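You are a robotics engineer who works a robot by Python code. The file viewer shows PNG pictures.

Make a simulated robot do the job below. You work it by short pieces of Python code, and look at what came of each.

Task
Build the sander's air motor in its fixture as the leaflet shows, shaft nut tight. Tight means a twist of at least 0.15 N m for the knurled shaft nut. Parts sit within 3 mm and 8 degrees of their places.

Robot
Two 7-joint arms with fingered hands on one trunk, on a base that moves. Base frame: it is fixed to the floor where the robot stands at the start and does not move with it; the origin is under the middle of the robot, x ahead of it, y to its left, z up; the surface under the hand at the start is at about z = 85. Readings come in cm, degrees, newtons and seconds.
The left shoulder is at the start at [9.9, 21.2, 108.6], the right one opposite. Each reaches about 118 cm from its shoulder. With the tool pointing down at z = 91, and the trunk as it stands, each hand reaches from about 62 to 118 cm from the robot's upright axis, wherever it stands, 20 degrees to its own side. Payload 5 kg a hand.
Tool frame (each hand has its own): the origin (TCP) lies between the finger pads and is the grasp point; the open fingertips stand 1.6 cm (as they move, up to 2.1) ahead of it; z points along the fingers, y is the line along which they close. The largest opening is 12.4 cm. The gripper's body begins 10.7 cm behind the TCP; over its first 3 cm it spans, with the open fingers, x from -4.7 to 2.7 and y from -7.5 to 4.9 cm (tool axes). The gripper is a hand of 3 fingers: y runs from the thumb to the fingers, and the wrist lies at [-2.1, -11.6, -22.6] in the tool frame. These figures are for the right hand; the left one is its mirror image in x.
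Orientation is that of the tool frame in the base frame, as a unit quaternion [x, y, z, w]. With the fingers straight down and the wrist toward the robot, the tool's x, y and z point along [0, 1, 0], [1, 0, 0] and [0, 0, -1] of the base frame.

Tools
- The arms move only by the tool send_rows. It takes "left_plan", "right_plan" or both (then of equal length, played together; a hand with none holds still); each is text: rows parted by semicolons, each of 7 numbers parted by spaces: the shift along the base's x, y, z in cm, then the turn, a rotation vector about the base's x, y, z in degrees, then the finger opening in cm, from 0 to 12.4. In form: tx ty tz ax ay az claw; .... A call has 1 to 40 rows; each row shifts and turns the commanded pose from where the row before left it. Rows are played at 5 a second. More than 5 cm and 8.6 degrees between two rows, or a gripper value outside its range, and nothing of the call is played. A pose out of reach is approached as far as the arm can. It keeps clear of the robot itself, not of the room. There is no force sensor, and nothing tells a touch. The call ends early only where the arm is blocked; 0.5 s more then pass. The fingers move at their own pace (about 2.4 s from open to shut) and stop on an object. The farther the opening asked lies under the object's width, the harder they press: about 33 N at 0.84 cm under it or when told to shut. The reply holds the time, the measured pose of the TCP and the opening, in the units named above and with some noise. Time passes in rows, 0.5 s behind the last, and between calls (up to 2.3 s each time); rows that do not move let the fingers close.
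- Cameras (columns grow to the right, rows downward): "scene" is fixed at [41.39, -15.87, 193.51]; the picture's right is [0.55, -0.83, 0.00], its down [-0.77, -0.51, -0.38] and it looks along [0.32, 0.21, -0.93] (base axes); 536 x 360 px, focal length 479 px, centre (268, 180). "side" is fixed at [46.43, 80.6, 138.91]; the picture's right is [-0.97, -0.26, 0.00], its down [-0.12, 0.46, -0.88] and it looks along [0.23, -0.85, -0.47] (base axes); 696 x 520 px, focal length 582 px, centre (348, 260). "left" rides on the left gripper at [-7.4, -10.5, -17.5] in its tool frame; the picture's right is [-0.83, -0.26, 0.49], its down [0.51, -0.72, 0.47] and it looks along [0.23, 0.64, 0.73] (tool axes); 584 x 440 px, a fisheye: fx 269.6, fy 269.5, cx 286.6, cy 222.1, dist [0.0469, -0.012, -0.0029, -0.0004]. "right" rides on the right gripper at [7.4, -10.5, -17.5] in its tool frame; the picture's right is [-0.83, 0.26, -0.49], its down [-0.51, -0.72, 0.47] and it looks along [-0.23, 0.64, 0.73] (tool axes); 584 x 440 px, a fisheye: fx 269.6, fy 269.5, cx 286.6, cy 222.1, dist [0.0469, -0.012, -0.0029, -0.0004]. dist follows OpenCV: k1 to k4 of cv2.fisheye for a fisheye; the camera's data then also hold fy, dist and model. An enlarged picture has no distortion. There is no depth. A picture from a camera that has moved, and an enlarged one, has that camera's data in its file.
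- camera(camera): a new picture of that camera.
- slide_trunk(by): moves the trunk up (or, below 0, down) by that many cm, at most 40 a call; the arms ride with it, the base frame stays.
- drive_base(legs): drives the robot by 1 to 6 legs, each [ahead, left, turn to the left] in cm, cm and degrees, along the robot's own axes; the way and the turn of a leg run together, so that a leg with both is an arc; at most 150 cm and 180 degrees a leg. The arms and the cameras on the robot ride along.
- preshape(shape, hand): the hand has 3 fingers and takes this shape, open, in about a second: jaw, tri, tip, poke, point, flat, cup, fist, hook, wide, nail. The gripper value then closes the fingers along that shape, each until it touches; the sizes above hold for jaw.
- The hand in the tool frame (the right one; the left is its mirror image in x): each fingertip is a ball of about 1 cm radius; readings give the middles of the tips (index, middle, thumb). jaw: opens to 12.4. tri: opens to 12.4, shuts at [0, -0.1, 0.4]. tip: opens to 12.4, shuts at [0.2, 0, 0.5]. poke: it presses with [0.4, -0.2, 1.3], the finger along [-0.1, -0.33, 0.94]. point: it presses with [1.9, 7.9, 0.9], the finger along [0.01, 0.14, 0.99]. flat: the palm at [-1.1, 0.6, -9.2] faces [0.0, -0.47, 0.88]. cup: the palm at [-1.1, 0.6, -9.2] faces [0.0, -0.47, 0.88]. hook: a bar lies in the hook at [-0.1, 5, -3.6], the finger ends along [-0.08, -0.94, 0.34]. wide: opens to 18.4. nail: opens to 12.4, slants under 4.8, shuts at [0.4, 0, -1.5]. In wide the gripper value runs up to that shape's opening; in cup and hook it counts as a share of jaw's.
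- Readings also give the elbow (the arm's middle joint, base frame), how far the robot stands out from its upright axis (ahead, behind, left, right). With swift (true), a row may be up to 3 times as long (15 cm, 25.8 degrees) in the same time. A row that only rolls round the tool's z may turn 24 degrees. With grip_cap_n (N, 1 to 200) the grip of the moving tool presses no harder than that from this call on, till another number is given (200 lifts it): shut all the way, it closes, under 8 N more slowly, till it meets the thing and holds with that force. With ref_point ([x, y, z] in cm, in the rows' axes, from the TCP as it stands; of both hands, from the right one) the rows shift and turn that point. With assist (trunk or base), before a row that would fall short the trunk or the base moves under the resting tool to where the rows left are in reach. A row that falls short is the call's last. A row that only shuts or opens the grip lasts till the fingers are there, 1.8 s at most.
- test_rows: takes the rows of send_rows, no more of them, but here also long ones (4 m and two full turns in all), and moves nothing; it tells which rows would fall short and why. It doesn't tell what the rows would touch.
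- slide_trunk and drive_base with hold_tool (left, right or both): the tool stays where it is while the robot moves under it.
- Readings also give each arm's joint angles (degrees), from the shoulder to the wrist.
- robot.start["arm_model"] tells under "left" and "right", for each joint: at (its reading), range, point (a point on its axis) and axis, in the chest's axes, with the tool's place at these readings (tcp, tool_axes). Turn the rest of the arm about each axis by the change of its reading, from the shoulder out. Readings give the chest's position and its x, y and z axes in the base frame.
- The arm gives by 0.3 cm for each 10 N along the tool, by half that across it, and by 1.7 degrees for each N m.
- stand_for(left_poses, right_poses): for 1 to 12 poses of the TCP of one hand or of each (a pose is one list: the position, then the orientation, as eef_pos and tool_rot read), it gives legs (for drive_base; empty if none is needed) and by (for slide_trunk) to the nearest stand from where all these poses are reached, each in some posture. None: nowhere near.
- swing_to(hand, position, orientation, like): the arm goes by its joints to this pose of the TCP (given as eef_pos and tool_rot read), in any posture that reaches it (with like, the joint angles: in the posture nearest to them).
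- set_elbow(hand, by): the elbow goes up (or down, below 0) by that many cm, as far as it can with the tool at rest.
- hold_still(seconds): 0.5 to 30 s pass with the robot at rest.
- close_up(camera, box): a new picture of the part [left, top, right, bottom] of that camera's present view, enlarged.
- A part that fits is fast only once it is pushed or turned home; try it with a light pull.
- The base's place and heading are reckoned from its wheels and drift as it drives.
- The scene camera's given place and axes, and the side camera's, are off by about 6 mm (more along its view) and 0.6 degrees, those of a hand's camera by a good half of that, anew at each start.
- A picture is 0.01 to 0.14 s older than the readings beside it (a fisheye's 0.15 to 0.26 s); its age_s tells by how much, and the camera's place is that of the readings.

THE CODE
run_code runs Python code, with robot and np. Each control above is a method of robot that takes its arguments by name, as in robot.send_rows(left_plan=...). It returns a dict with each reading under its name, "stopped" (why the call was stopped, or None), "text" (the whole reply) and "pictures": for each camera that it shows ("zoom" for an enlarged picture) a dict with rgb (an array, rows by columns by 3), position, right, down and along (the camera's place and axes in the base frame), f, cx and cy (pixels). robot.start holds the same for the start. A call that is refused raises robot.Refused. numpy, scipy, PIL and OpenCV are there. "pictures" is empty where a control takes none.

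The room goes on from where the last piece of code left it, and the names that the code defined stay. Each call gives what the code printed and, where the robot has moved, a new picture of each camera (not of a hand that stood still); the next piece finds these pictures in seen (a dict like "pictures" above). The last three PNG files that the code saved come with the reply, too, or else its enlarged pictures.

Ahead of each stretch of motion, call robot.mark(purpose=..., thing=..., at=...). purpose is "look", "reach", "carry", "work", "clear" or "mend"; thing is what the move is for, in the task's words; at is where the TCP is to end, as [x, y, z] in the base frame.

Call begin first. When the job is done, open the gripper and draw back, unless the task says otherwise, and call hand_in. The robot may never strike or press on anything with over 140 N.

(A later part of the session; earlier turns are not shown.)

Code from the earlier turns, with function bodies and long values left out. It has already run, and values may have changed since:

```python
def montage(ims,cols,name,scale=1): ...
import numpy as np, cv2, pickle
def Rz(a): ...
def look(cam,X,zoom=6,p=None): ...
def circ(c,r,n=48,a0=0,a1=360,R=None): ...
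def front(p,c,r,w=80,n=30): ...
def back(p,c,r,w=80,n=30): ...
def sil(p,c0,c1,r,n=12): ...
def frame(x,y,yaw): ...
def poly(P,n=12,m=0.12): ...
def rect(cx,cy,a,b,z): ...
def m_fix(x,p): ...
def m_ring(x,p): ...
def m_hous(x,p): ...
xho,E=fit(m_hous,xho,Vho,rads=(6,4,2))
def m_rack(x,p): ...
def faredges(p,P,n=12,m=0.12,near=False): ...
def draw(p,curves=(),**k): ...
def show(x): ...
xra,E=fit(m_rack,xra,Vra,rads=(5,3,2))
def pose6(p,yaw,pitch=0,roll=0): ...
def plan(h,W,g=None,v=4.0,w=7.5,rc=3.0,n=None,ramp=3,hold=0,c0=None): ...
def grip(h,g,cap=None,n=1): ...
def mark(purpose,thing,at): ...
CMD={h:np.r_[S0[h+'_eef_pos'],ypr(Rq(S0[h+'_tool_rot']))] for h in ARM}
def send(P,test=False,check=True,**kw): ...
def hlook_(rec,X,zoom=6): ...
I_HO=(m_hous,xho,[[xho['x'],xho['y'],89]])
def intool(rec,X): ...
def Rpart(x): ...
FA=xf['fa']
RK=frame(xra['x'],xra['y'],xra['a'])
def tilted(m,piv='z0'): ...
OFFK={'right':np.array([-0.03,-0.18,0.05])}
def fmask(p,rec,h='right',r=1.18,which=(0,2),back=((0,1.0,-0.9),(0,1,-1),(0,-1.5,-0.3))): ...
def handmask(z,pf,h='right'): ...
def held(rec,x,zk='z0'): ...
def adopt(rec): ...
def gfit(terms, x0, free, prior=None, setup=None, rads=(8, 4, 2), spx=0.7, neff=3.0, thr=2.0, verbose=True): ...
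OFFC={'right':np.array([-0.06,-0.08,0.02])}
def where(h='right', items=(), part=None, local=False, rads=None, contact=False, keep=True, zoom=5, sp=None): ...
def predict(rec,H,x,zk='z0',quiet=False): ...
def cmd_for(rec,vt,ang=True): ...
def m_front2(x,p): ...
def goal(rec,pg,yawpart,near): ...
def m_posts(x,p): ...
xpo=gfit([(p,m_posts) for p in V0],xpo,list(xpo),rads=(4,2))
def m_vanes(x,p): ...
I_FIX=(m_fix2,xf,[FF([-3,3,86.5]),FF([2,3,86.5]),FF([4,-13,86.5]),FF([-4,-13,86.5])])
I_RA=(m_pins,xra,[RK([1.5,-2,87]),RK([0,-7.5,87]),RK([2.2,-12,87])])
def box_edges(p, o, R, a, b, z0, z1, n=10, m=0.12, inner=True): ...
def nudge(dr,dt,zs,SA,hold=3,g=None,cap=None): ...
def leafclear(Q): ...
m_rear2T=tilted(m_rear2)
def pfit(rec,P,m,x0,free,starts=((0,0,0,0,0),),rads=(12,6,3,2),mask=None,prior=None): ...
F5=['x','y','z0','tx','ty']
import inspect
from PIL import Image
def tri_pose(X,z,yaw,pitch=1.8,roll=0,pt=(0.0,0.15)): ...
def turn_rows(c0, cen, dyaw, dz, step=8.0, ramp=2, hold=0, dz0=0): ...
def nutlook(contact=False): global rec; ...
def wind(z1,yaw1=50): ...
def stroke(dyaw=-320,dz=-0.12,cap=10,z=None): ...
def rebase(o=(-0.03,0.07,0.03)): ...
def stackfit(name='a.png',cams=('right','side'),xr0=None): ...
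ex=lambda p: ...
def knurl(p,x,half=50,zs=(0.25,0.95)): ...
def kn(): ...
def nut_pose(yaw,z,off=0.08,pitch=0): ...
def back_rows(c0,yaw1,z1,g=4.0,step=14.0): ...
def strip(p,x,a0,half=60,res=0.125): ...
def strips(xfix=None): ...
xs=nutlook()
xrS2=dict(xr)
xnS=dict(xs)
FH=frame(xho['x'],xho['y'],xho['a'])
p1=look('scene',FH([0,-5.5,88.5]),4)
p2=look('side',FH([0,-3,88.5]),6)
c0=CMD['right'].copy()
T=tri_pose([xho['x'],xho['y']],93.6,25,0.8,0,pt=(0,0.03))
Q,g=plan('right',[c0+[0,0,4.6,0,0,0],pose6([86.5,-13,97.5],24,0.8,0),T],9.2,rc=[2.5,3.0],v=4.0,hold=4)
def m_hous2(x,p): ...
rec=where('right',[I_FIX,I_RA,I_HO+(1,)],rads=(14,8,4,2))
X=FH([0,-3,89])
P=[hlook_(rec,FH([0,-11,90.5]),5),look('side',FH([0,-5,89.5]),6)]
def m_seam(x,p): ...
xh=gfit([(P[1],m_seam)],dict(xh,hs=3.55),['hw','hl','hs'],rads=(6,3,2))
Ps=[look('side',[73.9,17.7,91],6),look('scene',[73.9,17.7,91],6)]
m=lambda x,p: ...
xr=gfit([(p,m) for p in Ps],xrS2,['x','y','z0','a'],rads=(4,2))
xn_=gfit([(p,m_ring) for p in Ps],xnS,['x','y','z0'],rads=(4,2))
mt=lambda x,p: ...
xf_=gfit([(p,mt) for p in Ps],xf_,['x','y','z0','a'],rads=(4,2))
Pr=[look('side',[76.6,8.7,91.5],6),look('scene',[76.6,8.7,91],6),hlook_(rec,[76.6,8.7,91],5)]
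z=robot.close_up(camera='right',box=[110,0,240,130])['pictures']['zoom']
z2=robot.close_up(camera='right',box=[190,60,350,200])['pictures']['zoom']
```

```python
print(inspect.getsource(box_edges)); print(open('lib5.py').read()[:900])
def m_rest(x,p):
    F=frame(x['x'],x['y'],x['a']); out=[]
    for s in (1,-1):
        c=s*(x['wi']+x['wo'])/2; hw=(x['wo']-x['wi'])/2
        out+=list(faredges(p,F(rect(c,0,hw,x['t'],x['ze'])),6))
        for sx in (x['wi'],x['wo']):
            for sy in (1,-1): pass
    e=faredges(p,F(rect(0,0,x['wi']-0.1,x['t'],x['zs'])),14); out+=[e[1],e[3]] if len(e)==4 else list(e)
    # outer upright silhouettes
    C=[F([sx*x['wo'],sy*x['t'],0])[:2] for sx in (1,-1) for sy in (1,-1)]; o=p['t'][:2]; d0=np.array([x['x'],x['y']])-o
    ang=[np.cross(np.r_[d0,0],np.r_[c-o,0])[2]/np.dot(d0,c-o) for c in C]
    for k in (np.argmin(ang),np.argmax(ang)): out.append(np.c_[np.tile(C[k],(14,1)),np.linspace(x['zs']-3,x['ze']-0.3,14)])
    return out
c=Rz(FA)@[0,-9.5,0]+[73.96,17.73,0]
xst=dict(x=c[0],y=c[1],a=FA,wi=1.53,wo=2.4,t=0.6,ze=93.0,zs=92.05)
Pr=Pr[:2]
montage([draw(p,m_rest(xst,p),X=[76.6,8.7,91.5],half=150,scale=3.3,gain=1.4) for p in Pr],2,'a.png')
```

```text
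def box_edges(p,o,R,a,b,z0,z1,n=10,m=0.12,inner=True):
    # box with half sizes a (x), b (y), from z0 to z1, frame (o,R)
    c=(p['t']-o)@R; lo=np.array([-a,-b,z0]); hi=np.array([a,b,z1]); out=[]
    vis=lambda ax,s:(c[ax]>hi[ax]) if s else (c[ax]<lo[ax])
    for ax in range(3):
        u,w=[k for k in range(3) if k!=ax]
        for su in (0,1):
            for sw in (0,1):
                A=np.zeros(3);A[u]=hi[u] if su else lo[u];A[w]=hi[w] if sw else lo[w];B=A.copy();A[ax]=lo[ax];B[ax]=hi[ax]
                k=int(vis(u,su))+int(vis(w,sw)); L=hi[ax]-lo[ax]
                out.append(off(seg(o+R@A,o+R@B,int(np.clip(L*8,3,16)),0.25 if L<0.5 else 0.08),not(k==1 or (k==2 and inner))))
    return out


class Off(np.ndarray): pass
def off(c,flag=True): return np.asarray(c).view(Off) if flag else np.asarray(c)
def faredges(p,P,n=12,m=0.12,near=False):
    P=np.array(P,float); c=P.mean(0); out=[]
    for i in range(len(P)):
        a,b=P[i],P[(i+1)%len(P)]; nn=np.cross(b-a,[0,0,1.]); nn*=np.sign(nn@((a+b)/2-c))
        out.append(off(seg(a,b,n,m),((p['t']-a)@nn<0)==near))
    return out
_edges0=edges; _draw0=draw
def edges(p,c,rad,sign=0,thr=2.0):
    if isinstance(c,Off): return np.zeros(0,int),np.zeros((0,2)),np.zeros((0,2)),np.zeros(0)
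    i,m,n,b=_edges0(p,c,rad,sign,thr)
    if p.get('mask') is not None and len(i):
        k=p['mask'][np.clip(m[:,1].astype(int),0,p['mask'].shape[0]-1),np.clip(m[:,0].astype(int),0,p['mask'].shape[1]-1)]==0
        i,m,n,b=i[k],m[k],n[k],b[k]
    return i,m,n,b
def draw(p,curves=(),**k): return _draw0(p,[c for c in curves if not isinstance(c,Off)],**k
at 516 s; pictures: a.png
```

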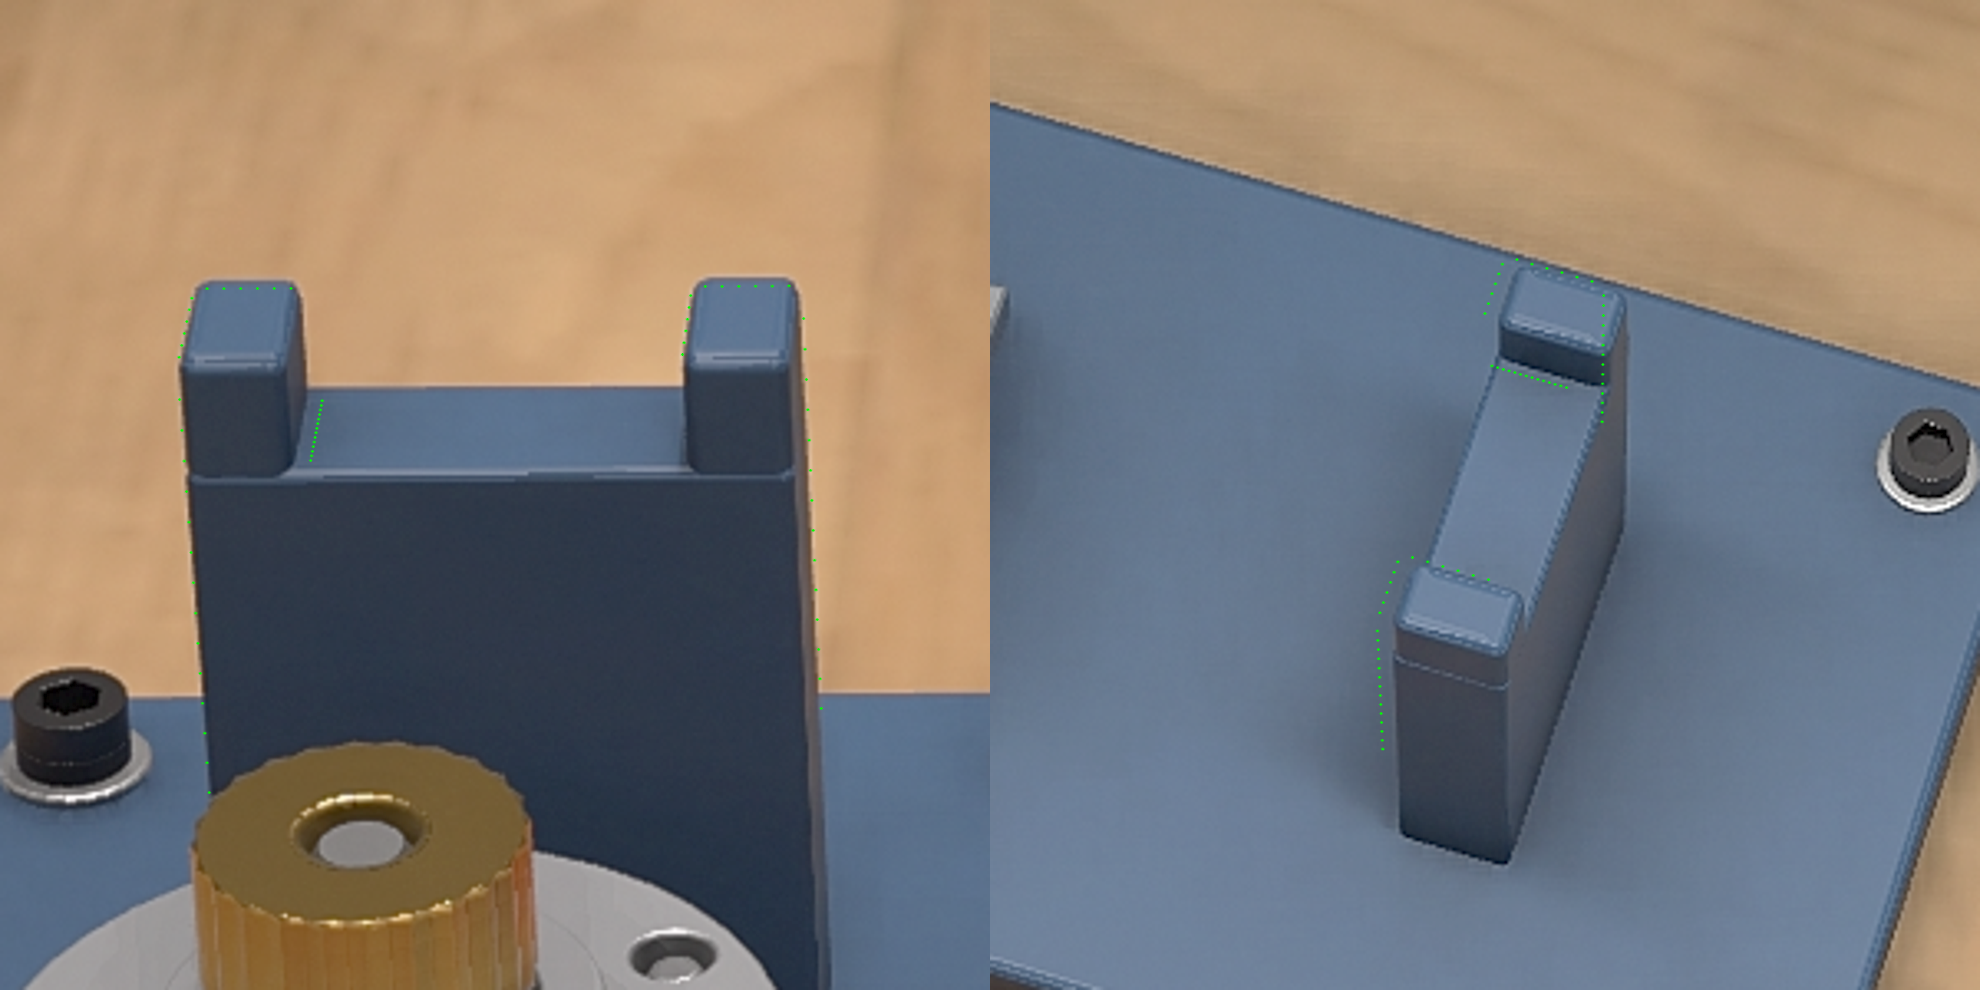

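```python
def m_rest(x,p):
    F=frame(x['x'],x['y'],x['a']); out=[]; R=Rz(x['a'])
    for s in (1,-1):
        c=s*(x['wi']+x['wo'])/2; hw=(x['wo']-x['wi'])/2
        e=box_edges(p,F([c,0,0]),R,hw,x['t'],x['zs'],x['ze'],inner=False)
        out+=[k for k in e if np.asarray(k)[:,2].mean()>x['zs']+0.1]
    e=faredges(p,F(rect(0,0,x['wi']-0.1,x['t'],x['zs'])),14); out+=[e[0],e[2]]
    C=[F([sx*x['wo'],sy*x['t'],0])[:2] for sx in (1,-1) for sy in (1,-1)]; o=p['t'][:2]; d0=np.array([x['x'],x['y']])-o
    ang=[np.cross(np.r_[d0,0],np.r_[c-o,0])[2]/np.dot(d0,c-o) for c in C]
    for k in (np.argmin(ang),np.argmax(ang)): out.append(np.c_[np.tile(C[k],(14,1)),np.linspace(x['zs']-3,x['zs']-0.1,14)])
    return out
c=Rz(FA)@[0,-9.7,0]+[73.96,17.73,0]
xst=dict(x=c[0],y=c[1],a=FA,wi=1.55,wo=2.37,t=0.58,ze=92.95,zs=92.05)
xst=gfit([(p,m_rest) for p in Pr],xst,['x','y','wi','wo','t','ze','zs'],rads=(5,3,2))
print('local',Rz(-FA)@np.array([xst['x']-73.96,xst['y']-17.73,0]))
montage([draw(p,m_rest(xst,p),X=[76.6,8.7,91.5],half=150,scale=3.3,gain=1.4) for p in Pr],2,'a.png')
```

```text
x=76.691(0.004) y=8.377(0.006) wi=1.557(0.006) wo=2.383(0.005) t=0.645(0.007) ze=92.899(0.011) zs=91.914(0.014) | [(102, 0.19), (97, 0.35)]
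local [ 0.033 -9.743  0.   ]
at 516 s; pictures: a.png
```

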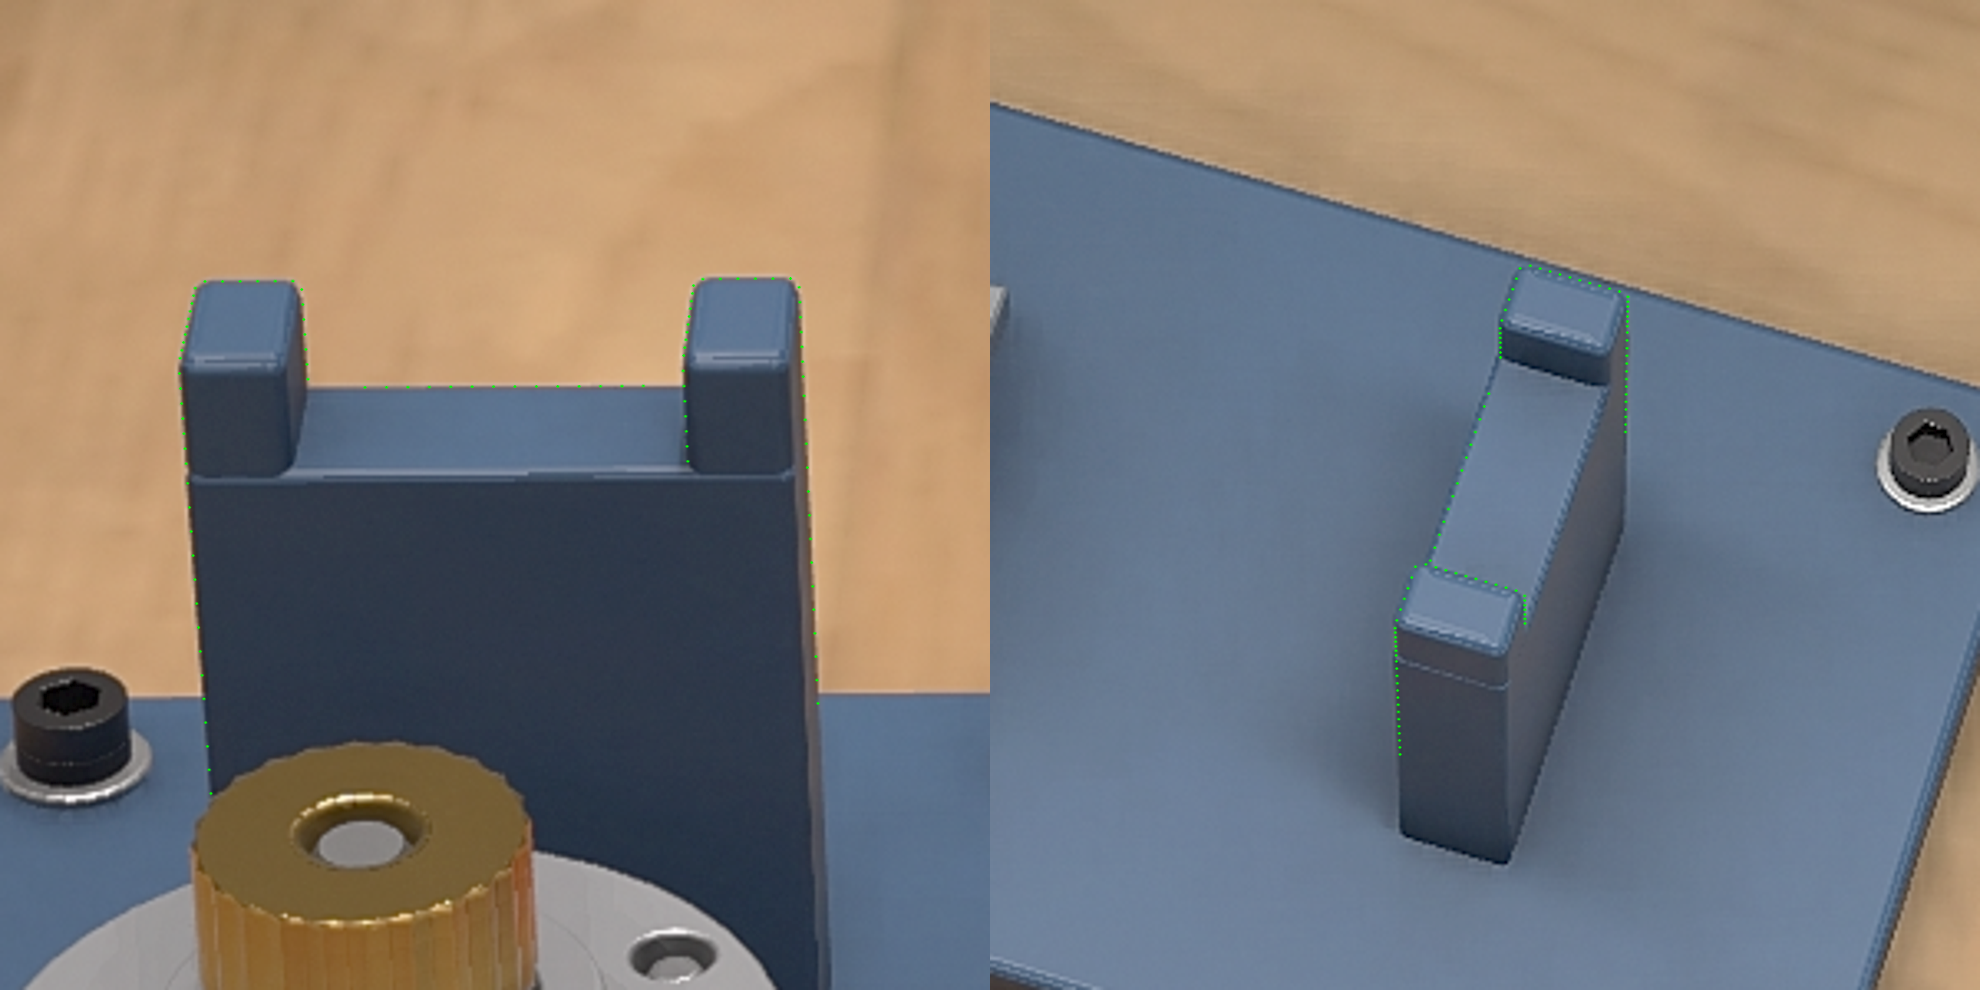

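```python
I_ST=(m_rest,xst,[[76.6,8.5,91.8]]); m_housT=tilted(m_seam); xrS3=dict(xr); xnS=dict(xn_); xfS=dict(xf_)
T=cmd_for(rec,tri_pose([xho['x'],xho['y']],89.5,25,0.8,0,pt=(0,0.03)))
Q,g=plan('right',[T],7.6,n=6,hold=2); g[:2]=9.2; g[2]=8.6
r=send({'right':(Q,g)})
r=grip('right',0,cap=33,n=3)
mark('carry','housing',[73.95,17.7,93.4])
r=nudge(0,0,[0.1,0.35,0.7,1.1,1.5,1.7],0,hold=4)
def hmask(p,rec):
    if p.get('cam',None)=='right' or np.linalg.norm(p['t']-rec['t'])<1: 
        handmask(p,rec['pf'],'right'); M0=p.get('mask')
    else: M0=None
    fmask(p,rec,'right',r=1.15,which=(0,1,2),back=((0,0.6,-1.5),(0,0.6,-1.5),(0,-0.6,-1.5)))
    if M0 is not None: p['mask']=np.maximum(p['mask'],M0.astype(np.uint8))
rec=where('right',[I_FIX,I_RA,I_ST],rads=(14,8,4,2))
xp=dict(xh,z0=86.65); X=FH([0,-4,90.5]); P=[hlook_(rec,X,2),look('side',X,5)]
x=pfit(rec,P,m_housT,xp,F5+['a'],starts=((0,0,0,0,0),(0,0,0,2,0.5),(0,0,0,4,1)),rads=(12,6,3,2),mask=hmask); rec['x']=x; rec['H']=held(rec,x)
montage([draw(p,m_housT(x,p),X=X,half=hf,scale=495/hf,gain=1.5) for p,hf in zip(P,(200,220))],2,'a.png')
```

```text
right t 518.3 pose [ 88.12 -16.6   89.52  25.16   0.61   0.11] err [-0.02  0.13 -0.08  0.21 -0.32  0.04] w 7.69 stop None
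   q [138.9, 47.2, -88.5, 95.0, -99.1, 63.0, -153.9] tips [[1.21, 4.86, 0.52], [-1.16, 4.75, 0.52], [0.06, -4.78, 0.37]] chest [10.43, -0.07, 101.82]
   ["right joints allow a turn about the tool's z of: [310.0, -10.0]"]
right t 520.0 pose [ 88.13 -16.6   89.49  25.16   0.45   0.15] err [-0.01  0.13 -0.11  0.21 -0.48  0.07] w 5.61 stop None
   q [138.9, 47.2, -88.5, 95.0, -99.1, 63.0, -153.9] tips [[1.23, 3.95, 0.54], [-1.43, 3.83, 0.42], [0.02, -3.96, 0.39]] chest [10.44, -0.07, 101.82]
   ["right joints allow a turn about the tool's z of: [310.0, -10.0]"]
right t 522.2 pose [ 88.14 -16.56  91.11  25.16   0.55   0.21] err [ 0.    0.17 -0.19  0.21 -0.38  0.13] w 5.4 stop None
   q [139.7, 46.9, -87.7, 94.5, -98.1, 64.2, -154.4] tips [[1.23, 3.95, 0.54], [-1.3, 3.76, 0.54], [-0.02, -4.04, 0.27]] chest [10.46, -0.07, 101.82]
   ["right joints allow a turn about the tool's z of: [190.0, -10.0]"]
dx=0.070(0.024) dy=0.028(0.016) dz=-0.154(0.038) rx=0.021(0.083) ry=0.083(0.042) rz=-0.009(0.056) | [(43, 0.21), (19, 0.58), (54, 1.03)]
true [ 88.154 -16.7    91.008  25.077   0.613   0.214] true-cmd [ 0.018  0.03  -0.287  0.124 -0.316  0.138] true-FK [-0.056 -0.123 -0.106]
2535 x=87.983 y=-16.520 z0=86.645 tx=2.173 ty=1.127 a=16.168 in hand [ 0.219 -0.125  4.362]
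at 522 s; pictures: scene, right, side, a.png
```

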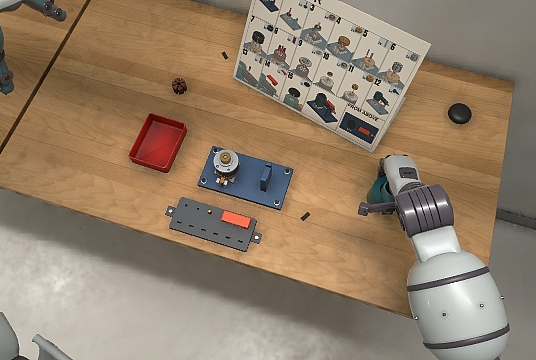

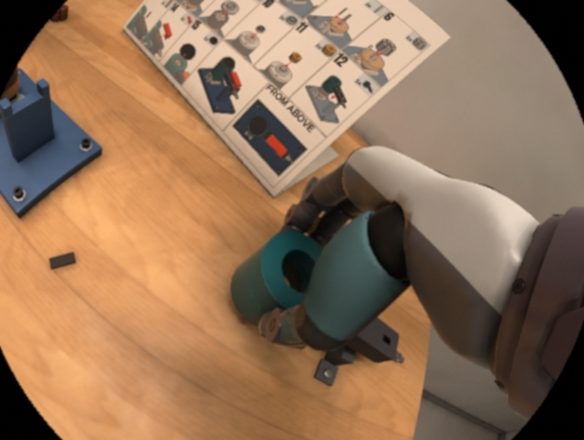

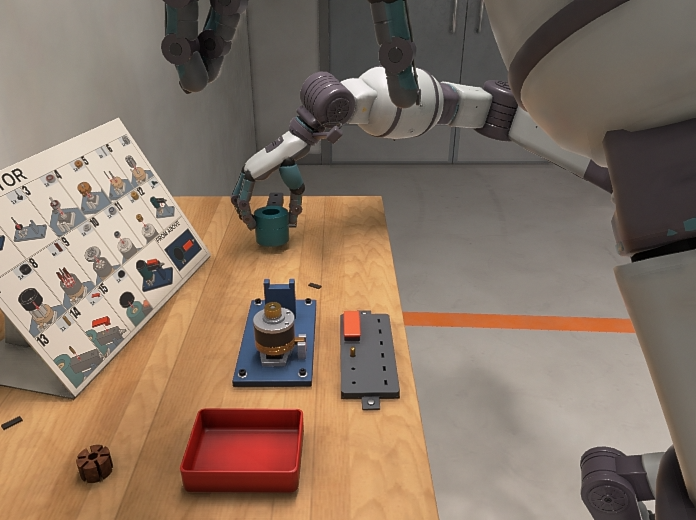

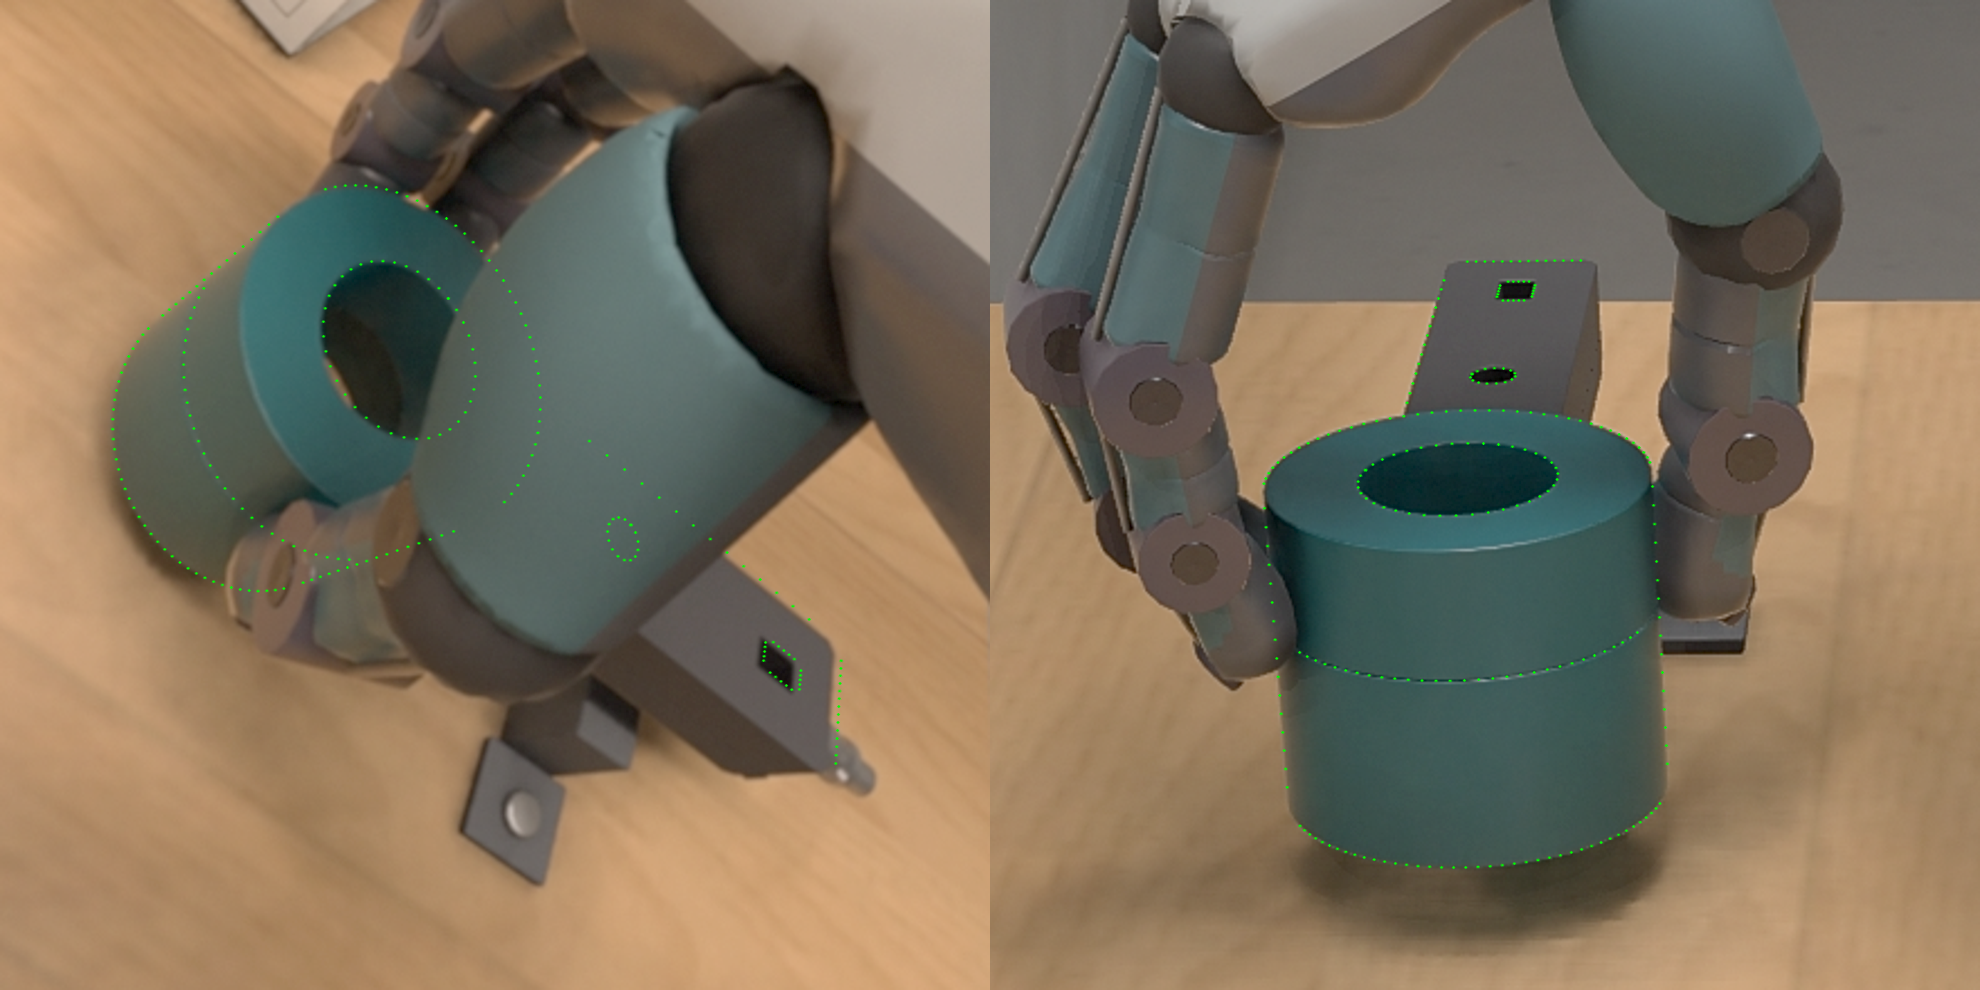

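```python
print(rec['v'])
Tt=goal(rec,[73.95,17.69,93.0],FA+0.15,25); T=Tt-np.array([-0.03,0.03,-0.15,0.15,-0.2,0.05]); print(Tt)
c0=CMD['right'].copy()
W=[c0+[-1.0,2.5,8.5,0,0,0],T+[0,0,3.4,0,0,0],T]; W[0][3:]=0.6*c0[3:]+0.4*T[3:]
Q,g=plan('right',W,0,rc=[4.0,1.6],v=3.2,hold=5); print(np.round(Q[:,:3]-[0,0,4.36],1)); print(leafclear(Q).min())
r=send({'right':(Q,g)})
def hmeas(contact=False,local=True,rads=(8,4,2),hs=(200,230),extra=None,up=2.6,free=F5+['a'],items=None,starts=((0,0,0,0,0),)):
    global rec
    H=rec['H']; x=rec['x']
    rec=where('right',items or [I_FIX,I_RA],local=local,sp=0.13,rads=(14,8,4,2),contact=contact)
    xp=predict(rec,H,x,quiet=True); F=frame(xp['x'],xp['y'],xp['a']); X=F([0,-2,xp['z0']+up])
    P=[hlook_(rec,F([0,0,xp['z0']+up]),4),hlook_(rec,F([0,-10.5,xp['z0']+5]),5),look('side',X,4)]
    x=pfit(rec,P,m_housT,xp,free,rads=rads,mask=hmask,starts=starts); rec['x']=x; rec['H']=held(rec,x); rec['pv']=P
    Rp=Rpart(x); hb=np.array([x['x'],x['y'],x['z0']])+Rp@[0,-9.74,3.0]; d=Rz(-FA)@(hb-[xst['x'],xst['y'],xst['zs']])
    print('base to plate %.3f %.3f, height over seat %.2f; handle at rest: side %.3f, height %.2f'%(x['x']-xrS3['x'],x['y']-xrS3['y'],x['z0']-88.915,d[0],d[2]))
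    ex_=lambda p:m_rest(xst,p)+m_rear2T(xrS3,p)[:2]
    montage([draw(P[0],m_housT(x,P[0])+ex_(P[0]),X=F([0,0,xp['z0']+up]),half=260,scale=330/260,gain=1.4),draw(P[1],m_housT(x,P[1])+ex_(P[1]),X=F([0,-10.5,xp['z0']+4]),half=220,scale=330/220,gain=1.6),draw(P[2],m_housT(x,P[2])+ex_(P[2]),X=X,half=220,scale=330/220,gain=1.6)],3,'a.png'); return x
x=hmeas(local=False,rads=(14,8,4,2),starts=((0,0,0,0,0),(0,0,0,1.5,0.4),(0,0,0,-1.5,-0.4)))
```

```text
[ 88.154 -16.7    91.008  25.077   0.613   0.214]
[74.035 17.675 97.369 25.171  0.713 -2.232]
[[ 88.1 -16.6  87.4]
 [ 87.9 -16.2  88.9]
 [ 87.6 -15.5  91.2]
 [ 87.1 -14.2  93.9]
 [ 86.1 -11.8  95.4]
 [ 85.   -9.   95.6]
 [ 83.9  -6.3  95.7]
 [ 82.7  -3.5  95.8]
 [ 81.6  -0.7  95.9]
 [ 80.4   2.1  96. ]
 [ 79.3   4.9  96.1]
 [ 78.2   7.7  96.2]
 [ 77.   10.5  96.3]
 [ 75.9  13.2  96.4]
 [ 74.7  16.   96.5]
 [ 74.1  17.6  95.2]
 [ 74.1  17.6  93.7]
 [ 74.1  17.6  93.2]
 [ 74.1  17.6  93.2]
 [ 74.1  17.6  93.2]
 [ 74.1  17.6  93.2]
 [ 74.1  17.6  93.2]
 [ 74.1  17.6  93.2]]
6.7
right t 527.1 pose [73.99 17.81 97.37 25.43  0.58 -2.21] err [-0.08  0.16 -0.15  0.41 -0.33  0.07] w 5.37 stop None
   q [149.8, 17.1, -88.6, 100.4, -104.1, 76.0, -118.9] tips [[1.31, 3.94, 0.5], [-1.26, 3.8, 0.44], [0.0, -4.01, 0.35]] chest [10.34, -0.06, 101.64]
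   ["right joints allow a turn about the tool's z of: [310.0, -40.0]"]
dx=-0.136(0.020) dy=0.019(0.019) dz=0.369(0.025) rx=0.056(0.078) ry=-0.027(0.095) rz=-0.068(0.055) | [(19, 0.74), (47, 0.87), (41, 0.23)]
true [73.878 17.688 97.642 25.297  0.712 -2.154] true-cmd [-0.187  0.042  0.124  0.276 -0.201  0.128] true-FK [-0.088 -0.094  0.2  ]
2169 x=74.025 y=17.742 z0=92.894 tx=0.144 ty=-0.091 a=16.038 in hand [0.164 0.098 4.747]
base to plate 0.086 0.058, height over seat 3.98; handle at rest: side 0.019, height 3.96
at 527 s; pictures: scene, right, side, a.png
```

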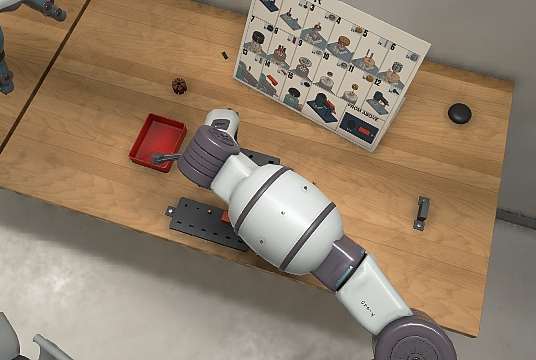

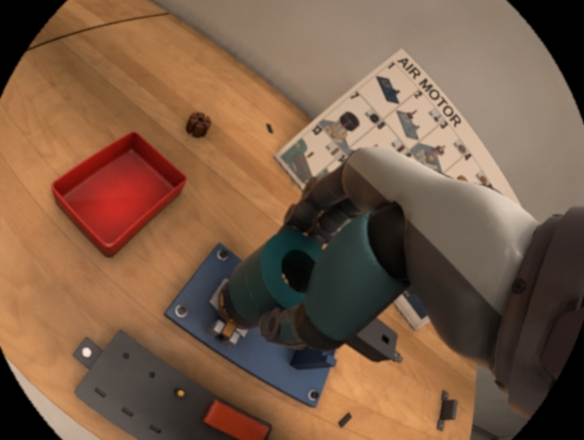

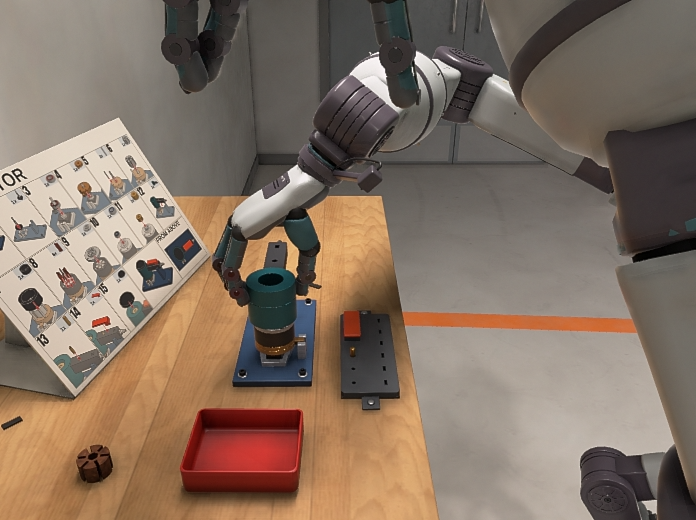

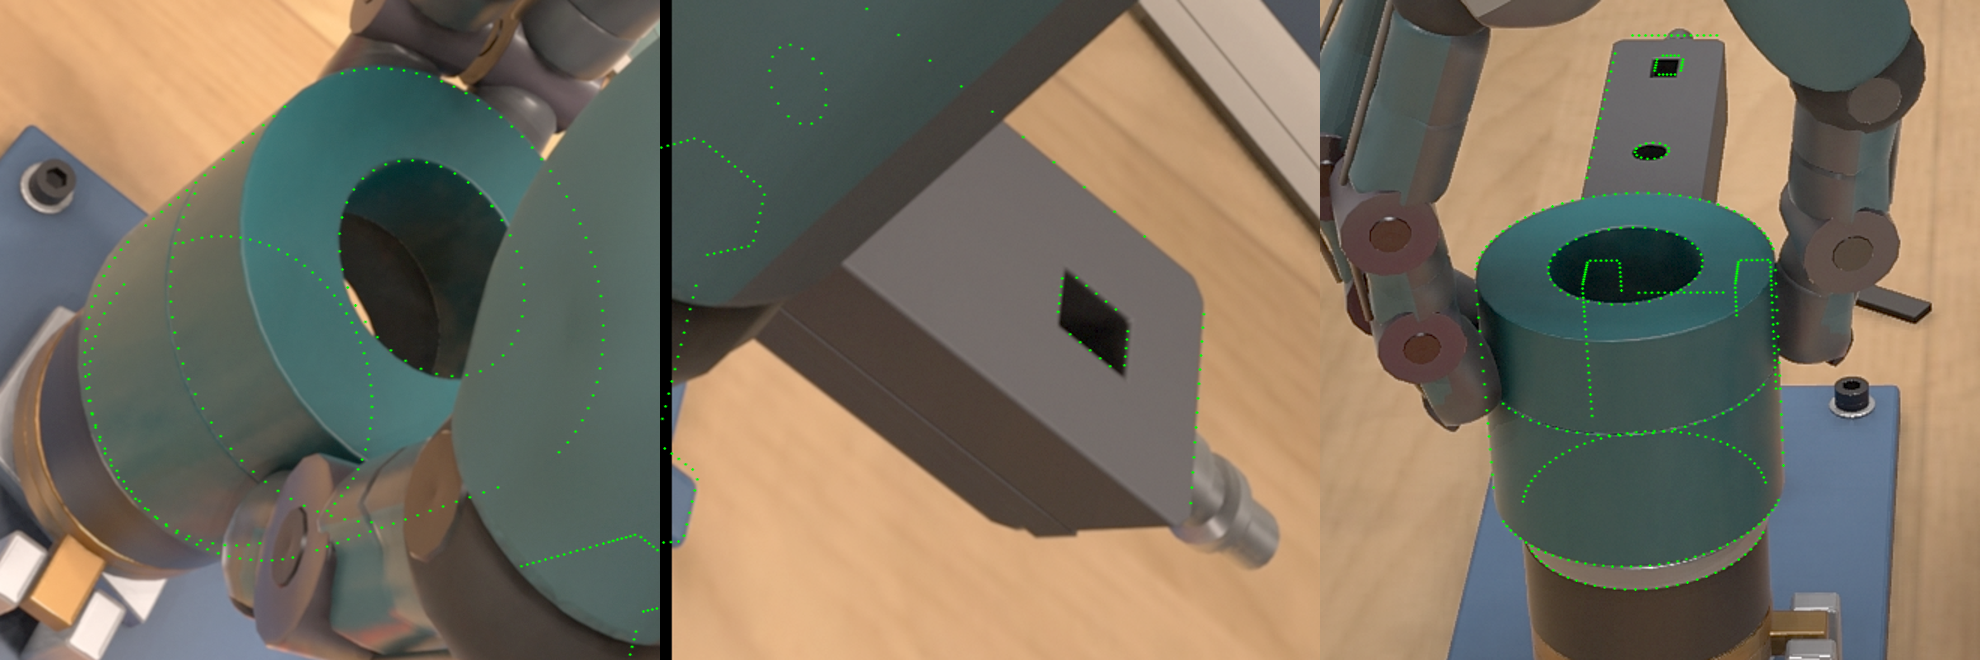

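```python
mt=lambda x,p:(lambda c:[c[1]]+c[5:])(m_front2(x,p))
I_TAB=(mt,xfS,[[70.5,16.7,88.8]],1)
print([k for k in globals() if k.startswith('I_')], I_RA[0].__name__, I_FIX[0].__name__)
OFFC['right']=np.array([-0.08,0.04,-0.12]); OFFK['right']=np.array([-0.06,-0.15,0.0])
H0=rec['H']; x0=rec['x']
rec=where('right',[I_FIX,I_RA,I_TAB],rads=(10,6,4,2),sp=0.13)
ims=[]
for m_,x_,vs in rec['its']:
    for z in vs: ims.append(draw(z,m_(x_,z),half=290,scale=0.85,gain=1.3))
montage(ims,4,'a.png')
```

```text
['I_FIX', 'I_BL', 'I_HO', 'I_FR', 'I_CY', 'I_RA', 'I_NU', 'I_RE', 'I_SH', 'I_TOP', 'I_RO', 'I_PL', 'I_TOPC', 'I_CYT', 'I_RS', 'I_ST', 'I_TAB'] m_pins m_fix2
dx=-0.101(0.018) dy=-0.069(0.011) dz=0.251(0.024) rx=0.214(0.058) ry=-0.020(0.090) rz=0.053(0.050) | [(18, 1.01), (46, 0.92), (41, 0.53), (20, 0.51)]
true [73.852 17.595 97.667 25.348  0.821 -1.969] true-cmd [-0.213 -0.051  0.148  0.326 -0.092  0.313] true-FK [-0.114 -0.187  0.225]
at 527 s; pictures: a.png
```

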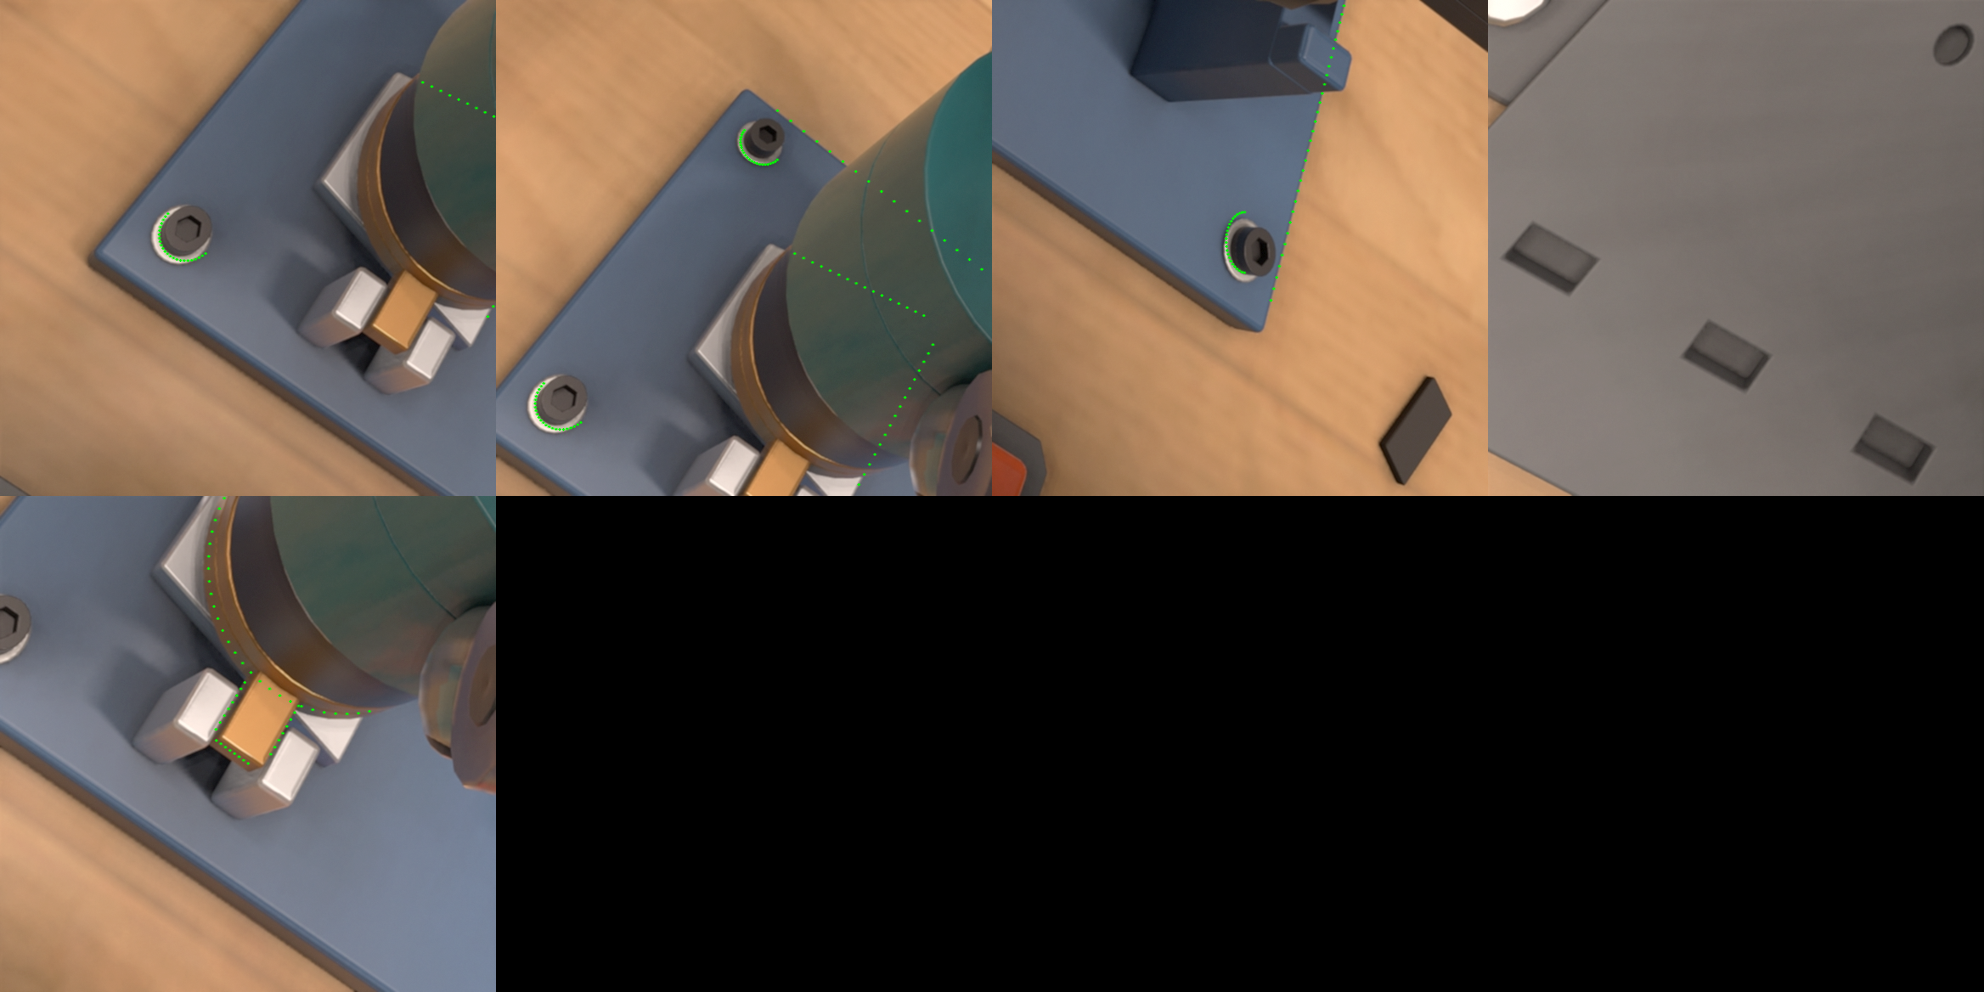

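```python
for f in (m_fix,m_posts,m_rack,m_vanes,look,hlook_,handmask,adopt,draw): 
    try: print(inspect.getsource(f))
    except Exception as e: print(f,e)
print(show(xpo)); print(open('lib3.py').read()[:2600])
```

```text
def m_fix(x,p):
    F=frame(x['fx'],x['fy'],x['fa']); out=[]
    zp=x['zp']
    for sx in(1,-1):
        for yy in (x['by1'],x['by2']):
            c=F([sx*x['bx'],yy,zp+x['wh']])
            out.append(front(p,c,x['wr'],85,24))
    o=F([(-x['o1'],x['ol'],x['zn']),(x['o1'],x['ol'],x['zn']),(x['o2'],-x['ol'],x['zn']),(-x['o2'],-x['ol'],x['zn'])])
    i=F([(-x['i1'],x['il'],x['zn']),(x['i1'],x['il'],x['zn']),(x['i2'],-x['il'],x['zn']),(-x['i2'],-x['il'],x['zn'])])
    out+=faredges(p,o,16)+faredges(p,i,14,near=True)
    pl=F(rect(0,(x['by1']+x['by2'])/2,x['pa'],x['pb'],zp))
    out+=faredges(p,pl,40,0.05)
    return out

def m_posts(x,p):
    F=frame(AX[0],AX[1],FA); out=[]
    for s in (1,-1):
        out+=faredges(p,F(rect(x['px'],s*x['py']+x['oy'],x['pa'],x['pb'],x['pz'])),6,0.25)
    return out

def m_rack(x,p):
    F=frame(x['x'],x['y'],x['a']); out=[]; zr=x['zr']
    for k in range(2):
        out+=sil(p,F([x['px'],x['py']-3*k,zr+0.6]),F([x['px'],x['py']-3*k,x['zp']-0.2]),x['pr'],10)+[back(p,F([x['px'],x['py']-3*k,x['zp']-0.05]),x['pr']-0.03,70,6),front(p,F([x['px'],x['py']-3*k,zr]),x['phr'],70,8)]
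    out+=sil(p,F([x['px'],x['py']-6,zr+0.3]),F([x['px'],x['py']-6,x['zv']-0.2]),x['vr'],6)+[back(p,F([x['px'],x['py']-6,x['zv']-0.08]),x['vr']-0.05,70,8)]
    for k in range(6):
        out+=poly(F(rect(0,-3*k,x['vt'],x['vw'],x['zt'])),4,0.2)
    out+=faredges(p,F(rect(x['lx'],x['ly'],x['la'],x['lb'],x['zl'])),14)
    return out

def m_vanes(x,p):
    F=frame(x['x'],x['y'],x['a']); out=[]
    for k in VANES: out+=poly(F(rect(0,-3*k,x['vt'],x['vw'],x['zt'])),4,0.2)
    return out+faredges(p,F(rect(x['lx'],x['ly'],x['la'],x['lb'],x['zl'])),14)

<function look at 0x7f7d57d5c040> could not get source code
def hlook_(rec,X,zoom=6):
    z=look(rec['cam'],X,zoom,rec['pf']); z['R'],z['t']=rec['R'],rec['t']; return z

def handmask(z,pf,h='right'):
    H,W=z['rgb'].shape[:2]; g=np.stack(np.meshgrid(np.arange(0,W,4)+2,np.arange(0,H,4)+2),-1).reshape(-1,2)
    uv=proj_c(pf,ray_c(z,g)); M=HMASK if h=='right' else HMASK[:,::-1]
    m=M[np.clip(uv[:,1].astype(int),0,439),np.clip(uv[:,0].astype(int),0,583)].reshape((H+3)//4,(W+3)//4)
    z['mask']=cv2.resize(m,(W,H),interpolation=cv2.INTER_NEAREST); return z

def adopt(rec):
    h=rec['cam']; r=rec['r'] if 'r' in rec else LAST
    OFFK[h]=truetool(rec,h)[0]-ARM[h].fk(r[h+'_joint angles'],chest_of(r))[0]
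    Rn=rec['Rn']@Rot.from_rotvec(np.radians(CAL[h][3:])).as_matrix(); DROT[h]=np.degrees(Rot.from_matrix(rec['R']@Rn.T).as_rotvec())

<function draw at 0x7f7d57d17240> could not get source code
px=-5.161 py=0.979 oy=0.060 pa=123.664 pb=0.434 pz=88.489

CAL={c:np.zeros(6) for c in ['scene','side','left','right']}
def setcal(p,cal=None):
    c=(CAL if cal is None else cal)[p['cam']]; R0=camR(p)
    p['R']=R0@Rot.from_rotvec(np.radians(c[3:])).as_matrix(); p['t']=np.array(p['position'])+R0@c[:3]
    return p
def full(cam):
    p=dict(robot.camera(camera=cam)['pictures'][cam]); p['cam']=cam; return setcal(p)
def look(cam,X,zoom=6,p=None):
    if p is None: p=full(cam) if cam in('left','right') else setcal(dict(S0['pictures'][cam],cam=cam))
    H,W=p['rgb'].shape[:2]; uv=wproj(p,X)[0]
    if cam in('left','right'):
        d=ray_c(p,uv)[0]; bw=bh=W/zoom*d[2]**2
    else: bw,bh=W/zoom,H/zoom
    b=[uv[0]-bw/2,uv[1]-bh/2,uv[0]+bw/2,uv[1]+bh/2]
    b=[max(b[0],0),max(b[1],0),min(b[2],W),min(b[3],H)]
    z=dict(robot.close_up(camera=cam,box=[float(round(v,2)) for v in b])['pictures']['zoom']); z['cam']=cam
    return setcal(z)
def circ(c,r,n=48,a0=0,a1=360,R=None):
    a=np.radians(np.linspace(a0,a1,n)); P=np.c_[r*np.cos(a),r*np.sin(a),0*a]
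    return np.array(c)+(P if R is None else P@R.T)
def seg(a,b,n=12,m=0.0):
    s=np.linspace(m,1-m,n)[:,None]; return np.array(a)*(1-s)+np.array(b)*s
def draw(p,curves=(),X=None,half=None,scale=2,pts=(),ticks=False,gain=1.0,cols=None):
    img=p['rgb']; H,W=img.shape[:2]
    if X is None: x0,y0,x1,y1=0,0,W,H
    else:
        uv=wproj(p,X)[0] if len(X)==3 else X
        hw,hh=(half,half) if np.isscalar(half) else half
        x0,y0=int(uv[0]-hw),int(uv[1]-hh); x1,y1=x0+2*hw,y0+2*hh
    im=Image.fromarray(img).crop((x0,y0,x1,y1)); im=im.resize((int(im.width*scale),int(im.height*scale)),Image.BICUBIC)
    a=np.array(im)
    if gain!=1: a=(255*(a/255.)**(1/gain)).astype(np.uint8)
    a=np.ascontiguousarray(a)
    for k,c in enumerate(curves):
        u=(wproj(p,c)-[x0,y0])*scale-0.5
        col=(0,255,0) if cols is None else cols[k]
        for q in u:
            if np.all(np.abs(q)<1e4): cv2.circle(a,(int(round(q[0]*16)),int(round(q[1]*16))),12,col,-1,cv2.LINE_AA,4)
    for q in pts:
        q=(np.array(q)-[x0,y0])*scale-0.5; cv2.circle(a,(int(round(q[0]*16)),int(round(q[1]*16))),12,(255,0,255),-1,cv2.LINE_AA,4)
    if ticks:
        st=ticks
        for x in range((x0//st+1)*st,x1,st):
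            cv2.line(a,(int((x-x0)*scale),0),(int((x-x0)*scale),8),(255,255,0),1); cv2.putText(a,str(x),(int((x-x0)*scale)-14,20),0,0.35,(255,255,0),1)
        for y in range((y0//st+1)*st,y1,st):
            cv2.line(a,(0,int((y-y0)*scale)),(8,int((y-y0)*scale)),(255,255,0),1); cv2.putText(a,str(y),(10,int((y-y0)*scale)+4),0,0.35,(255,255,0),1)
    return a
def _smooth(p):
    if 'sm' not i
at 527 s; pictures: none, as the robot has not moved
```

```python
def m_slots(x,p):
    F=frame(x['x'],x['y'],x['a']); out=[]
    for k in range(6): out+=poly(F(rect(0,-3*k,x['sa'],x['sb'],x['zr'])),6,0.2)
    for k in range(2): out.append(circ(F([x['px'],-3*k,x['zr']]),x['hr2'],16))
    return out
def m_post2(x,p):
    F=frame(73.96,17.73,FA); out=[]
    for s in (1,-1):
        e=box_edges(p,F([x['px'],s*x['py']+x['oy'],0]),Rz(FA),x['pa'],x['pb'],86.07,x['pz'],inner=False); out+=e
    return out
xsl=dict(xra,sa=0.23,sb=0.55,hr2=0.31); xp2_=dict(px=-4.05,py=0.92,oy=0,pa=0.6,pb=0.35,pz=88.85)
Pk=[look('side',RK([1.5,-2.5,86.4]),6),look('side',RK([1,-11,86.4]),6),look('scene',RK([1.5,-3,86.4]),6),look('scene',RK([0,-9,86.4]),6)]
Pp=[look('side',[70,16.6,88],6),Ps[1]]
xsl=gfit([(p,m_slots) for p in Pk],xsl,['sa','sb','hr2'],rads=(4,2))
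xp2_=gfit([(p,m_post2) for p in Pp],xp2_,['px','py','oy','pa','pb','pz'],rads=(6,4,2))
montage([draw(p,m_slots(xsl,p),X=X,half=165,scale=2,gain=1.4) for p,X in zip(Pk,[RK([1.5,-2.5,86.4]),RK([1,-11,86.4]),RK([1.5,-3,86.4]),RK([0,-9,86.4])])]+[draw(p,m_post2(xp2_,p),X=[70,16.6,88],half=110,scale=3,gain=1.3) for p in Pp],3,'a.png')
```

```text
sa=0.215(0.003) sb=0.582(0.005) hr2=0.338(0.009) | [(69, 1.2), (59, 1.3), (144, 1.33), (167, 1.36)]
Traceback (most recent call last):
  File "code259", line 15, in <module>
    xp2_=gfit([(p,m_post2) for p in Pp],xp2_,['px','py','oy','pa','pb','pz'],rads=(6,4,2))
IndexError: index 4 is out of bounds for axis 0 with size 4
at 527 s; pictures: 2078_zoom.png, 2079_zoom.png, 2080_zoom.png
```

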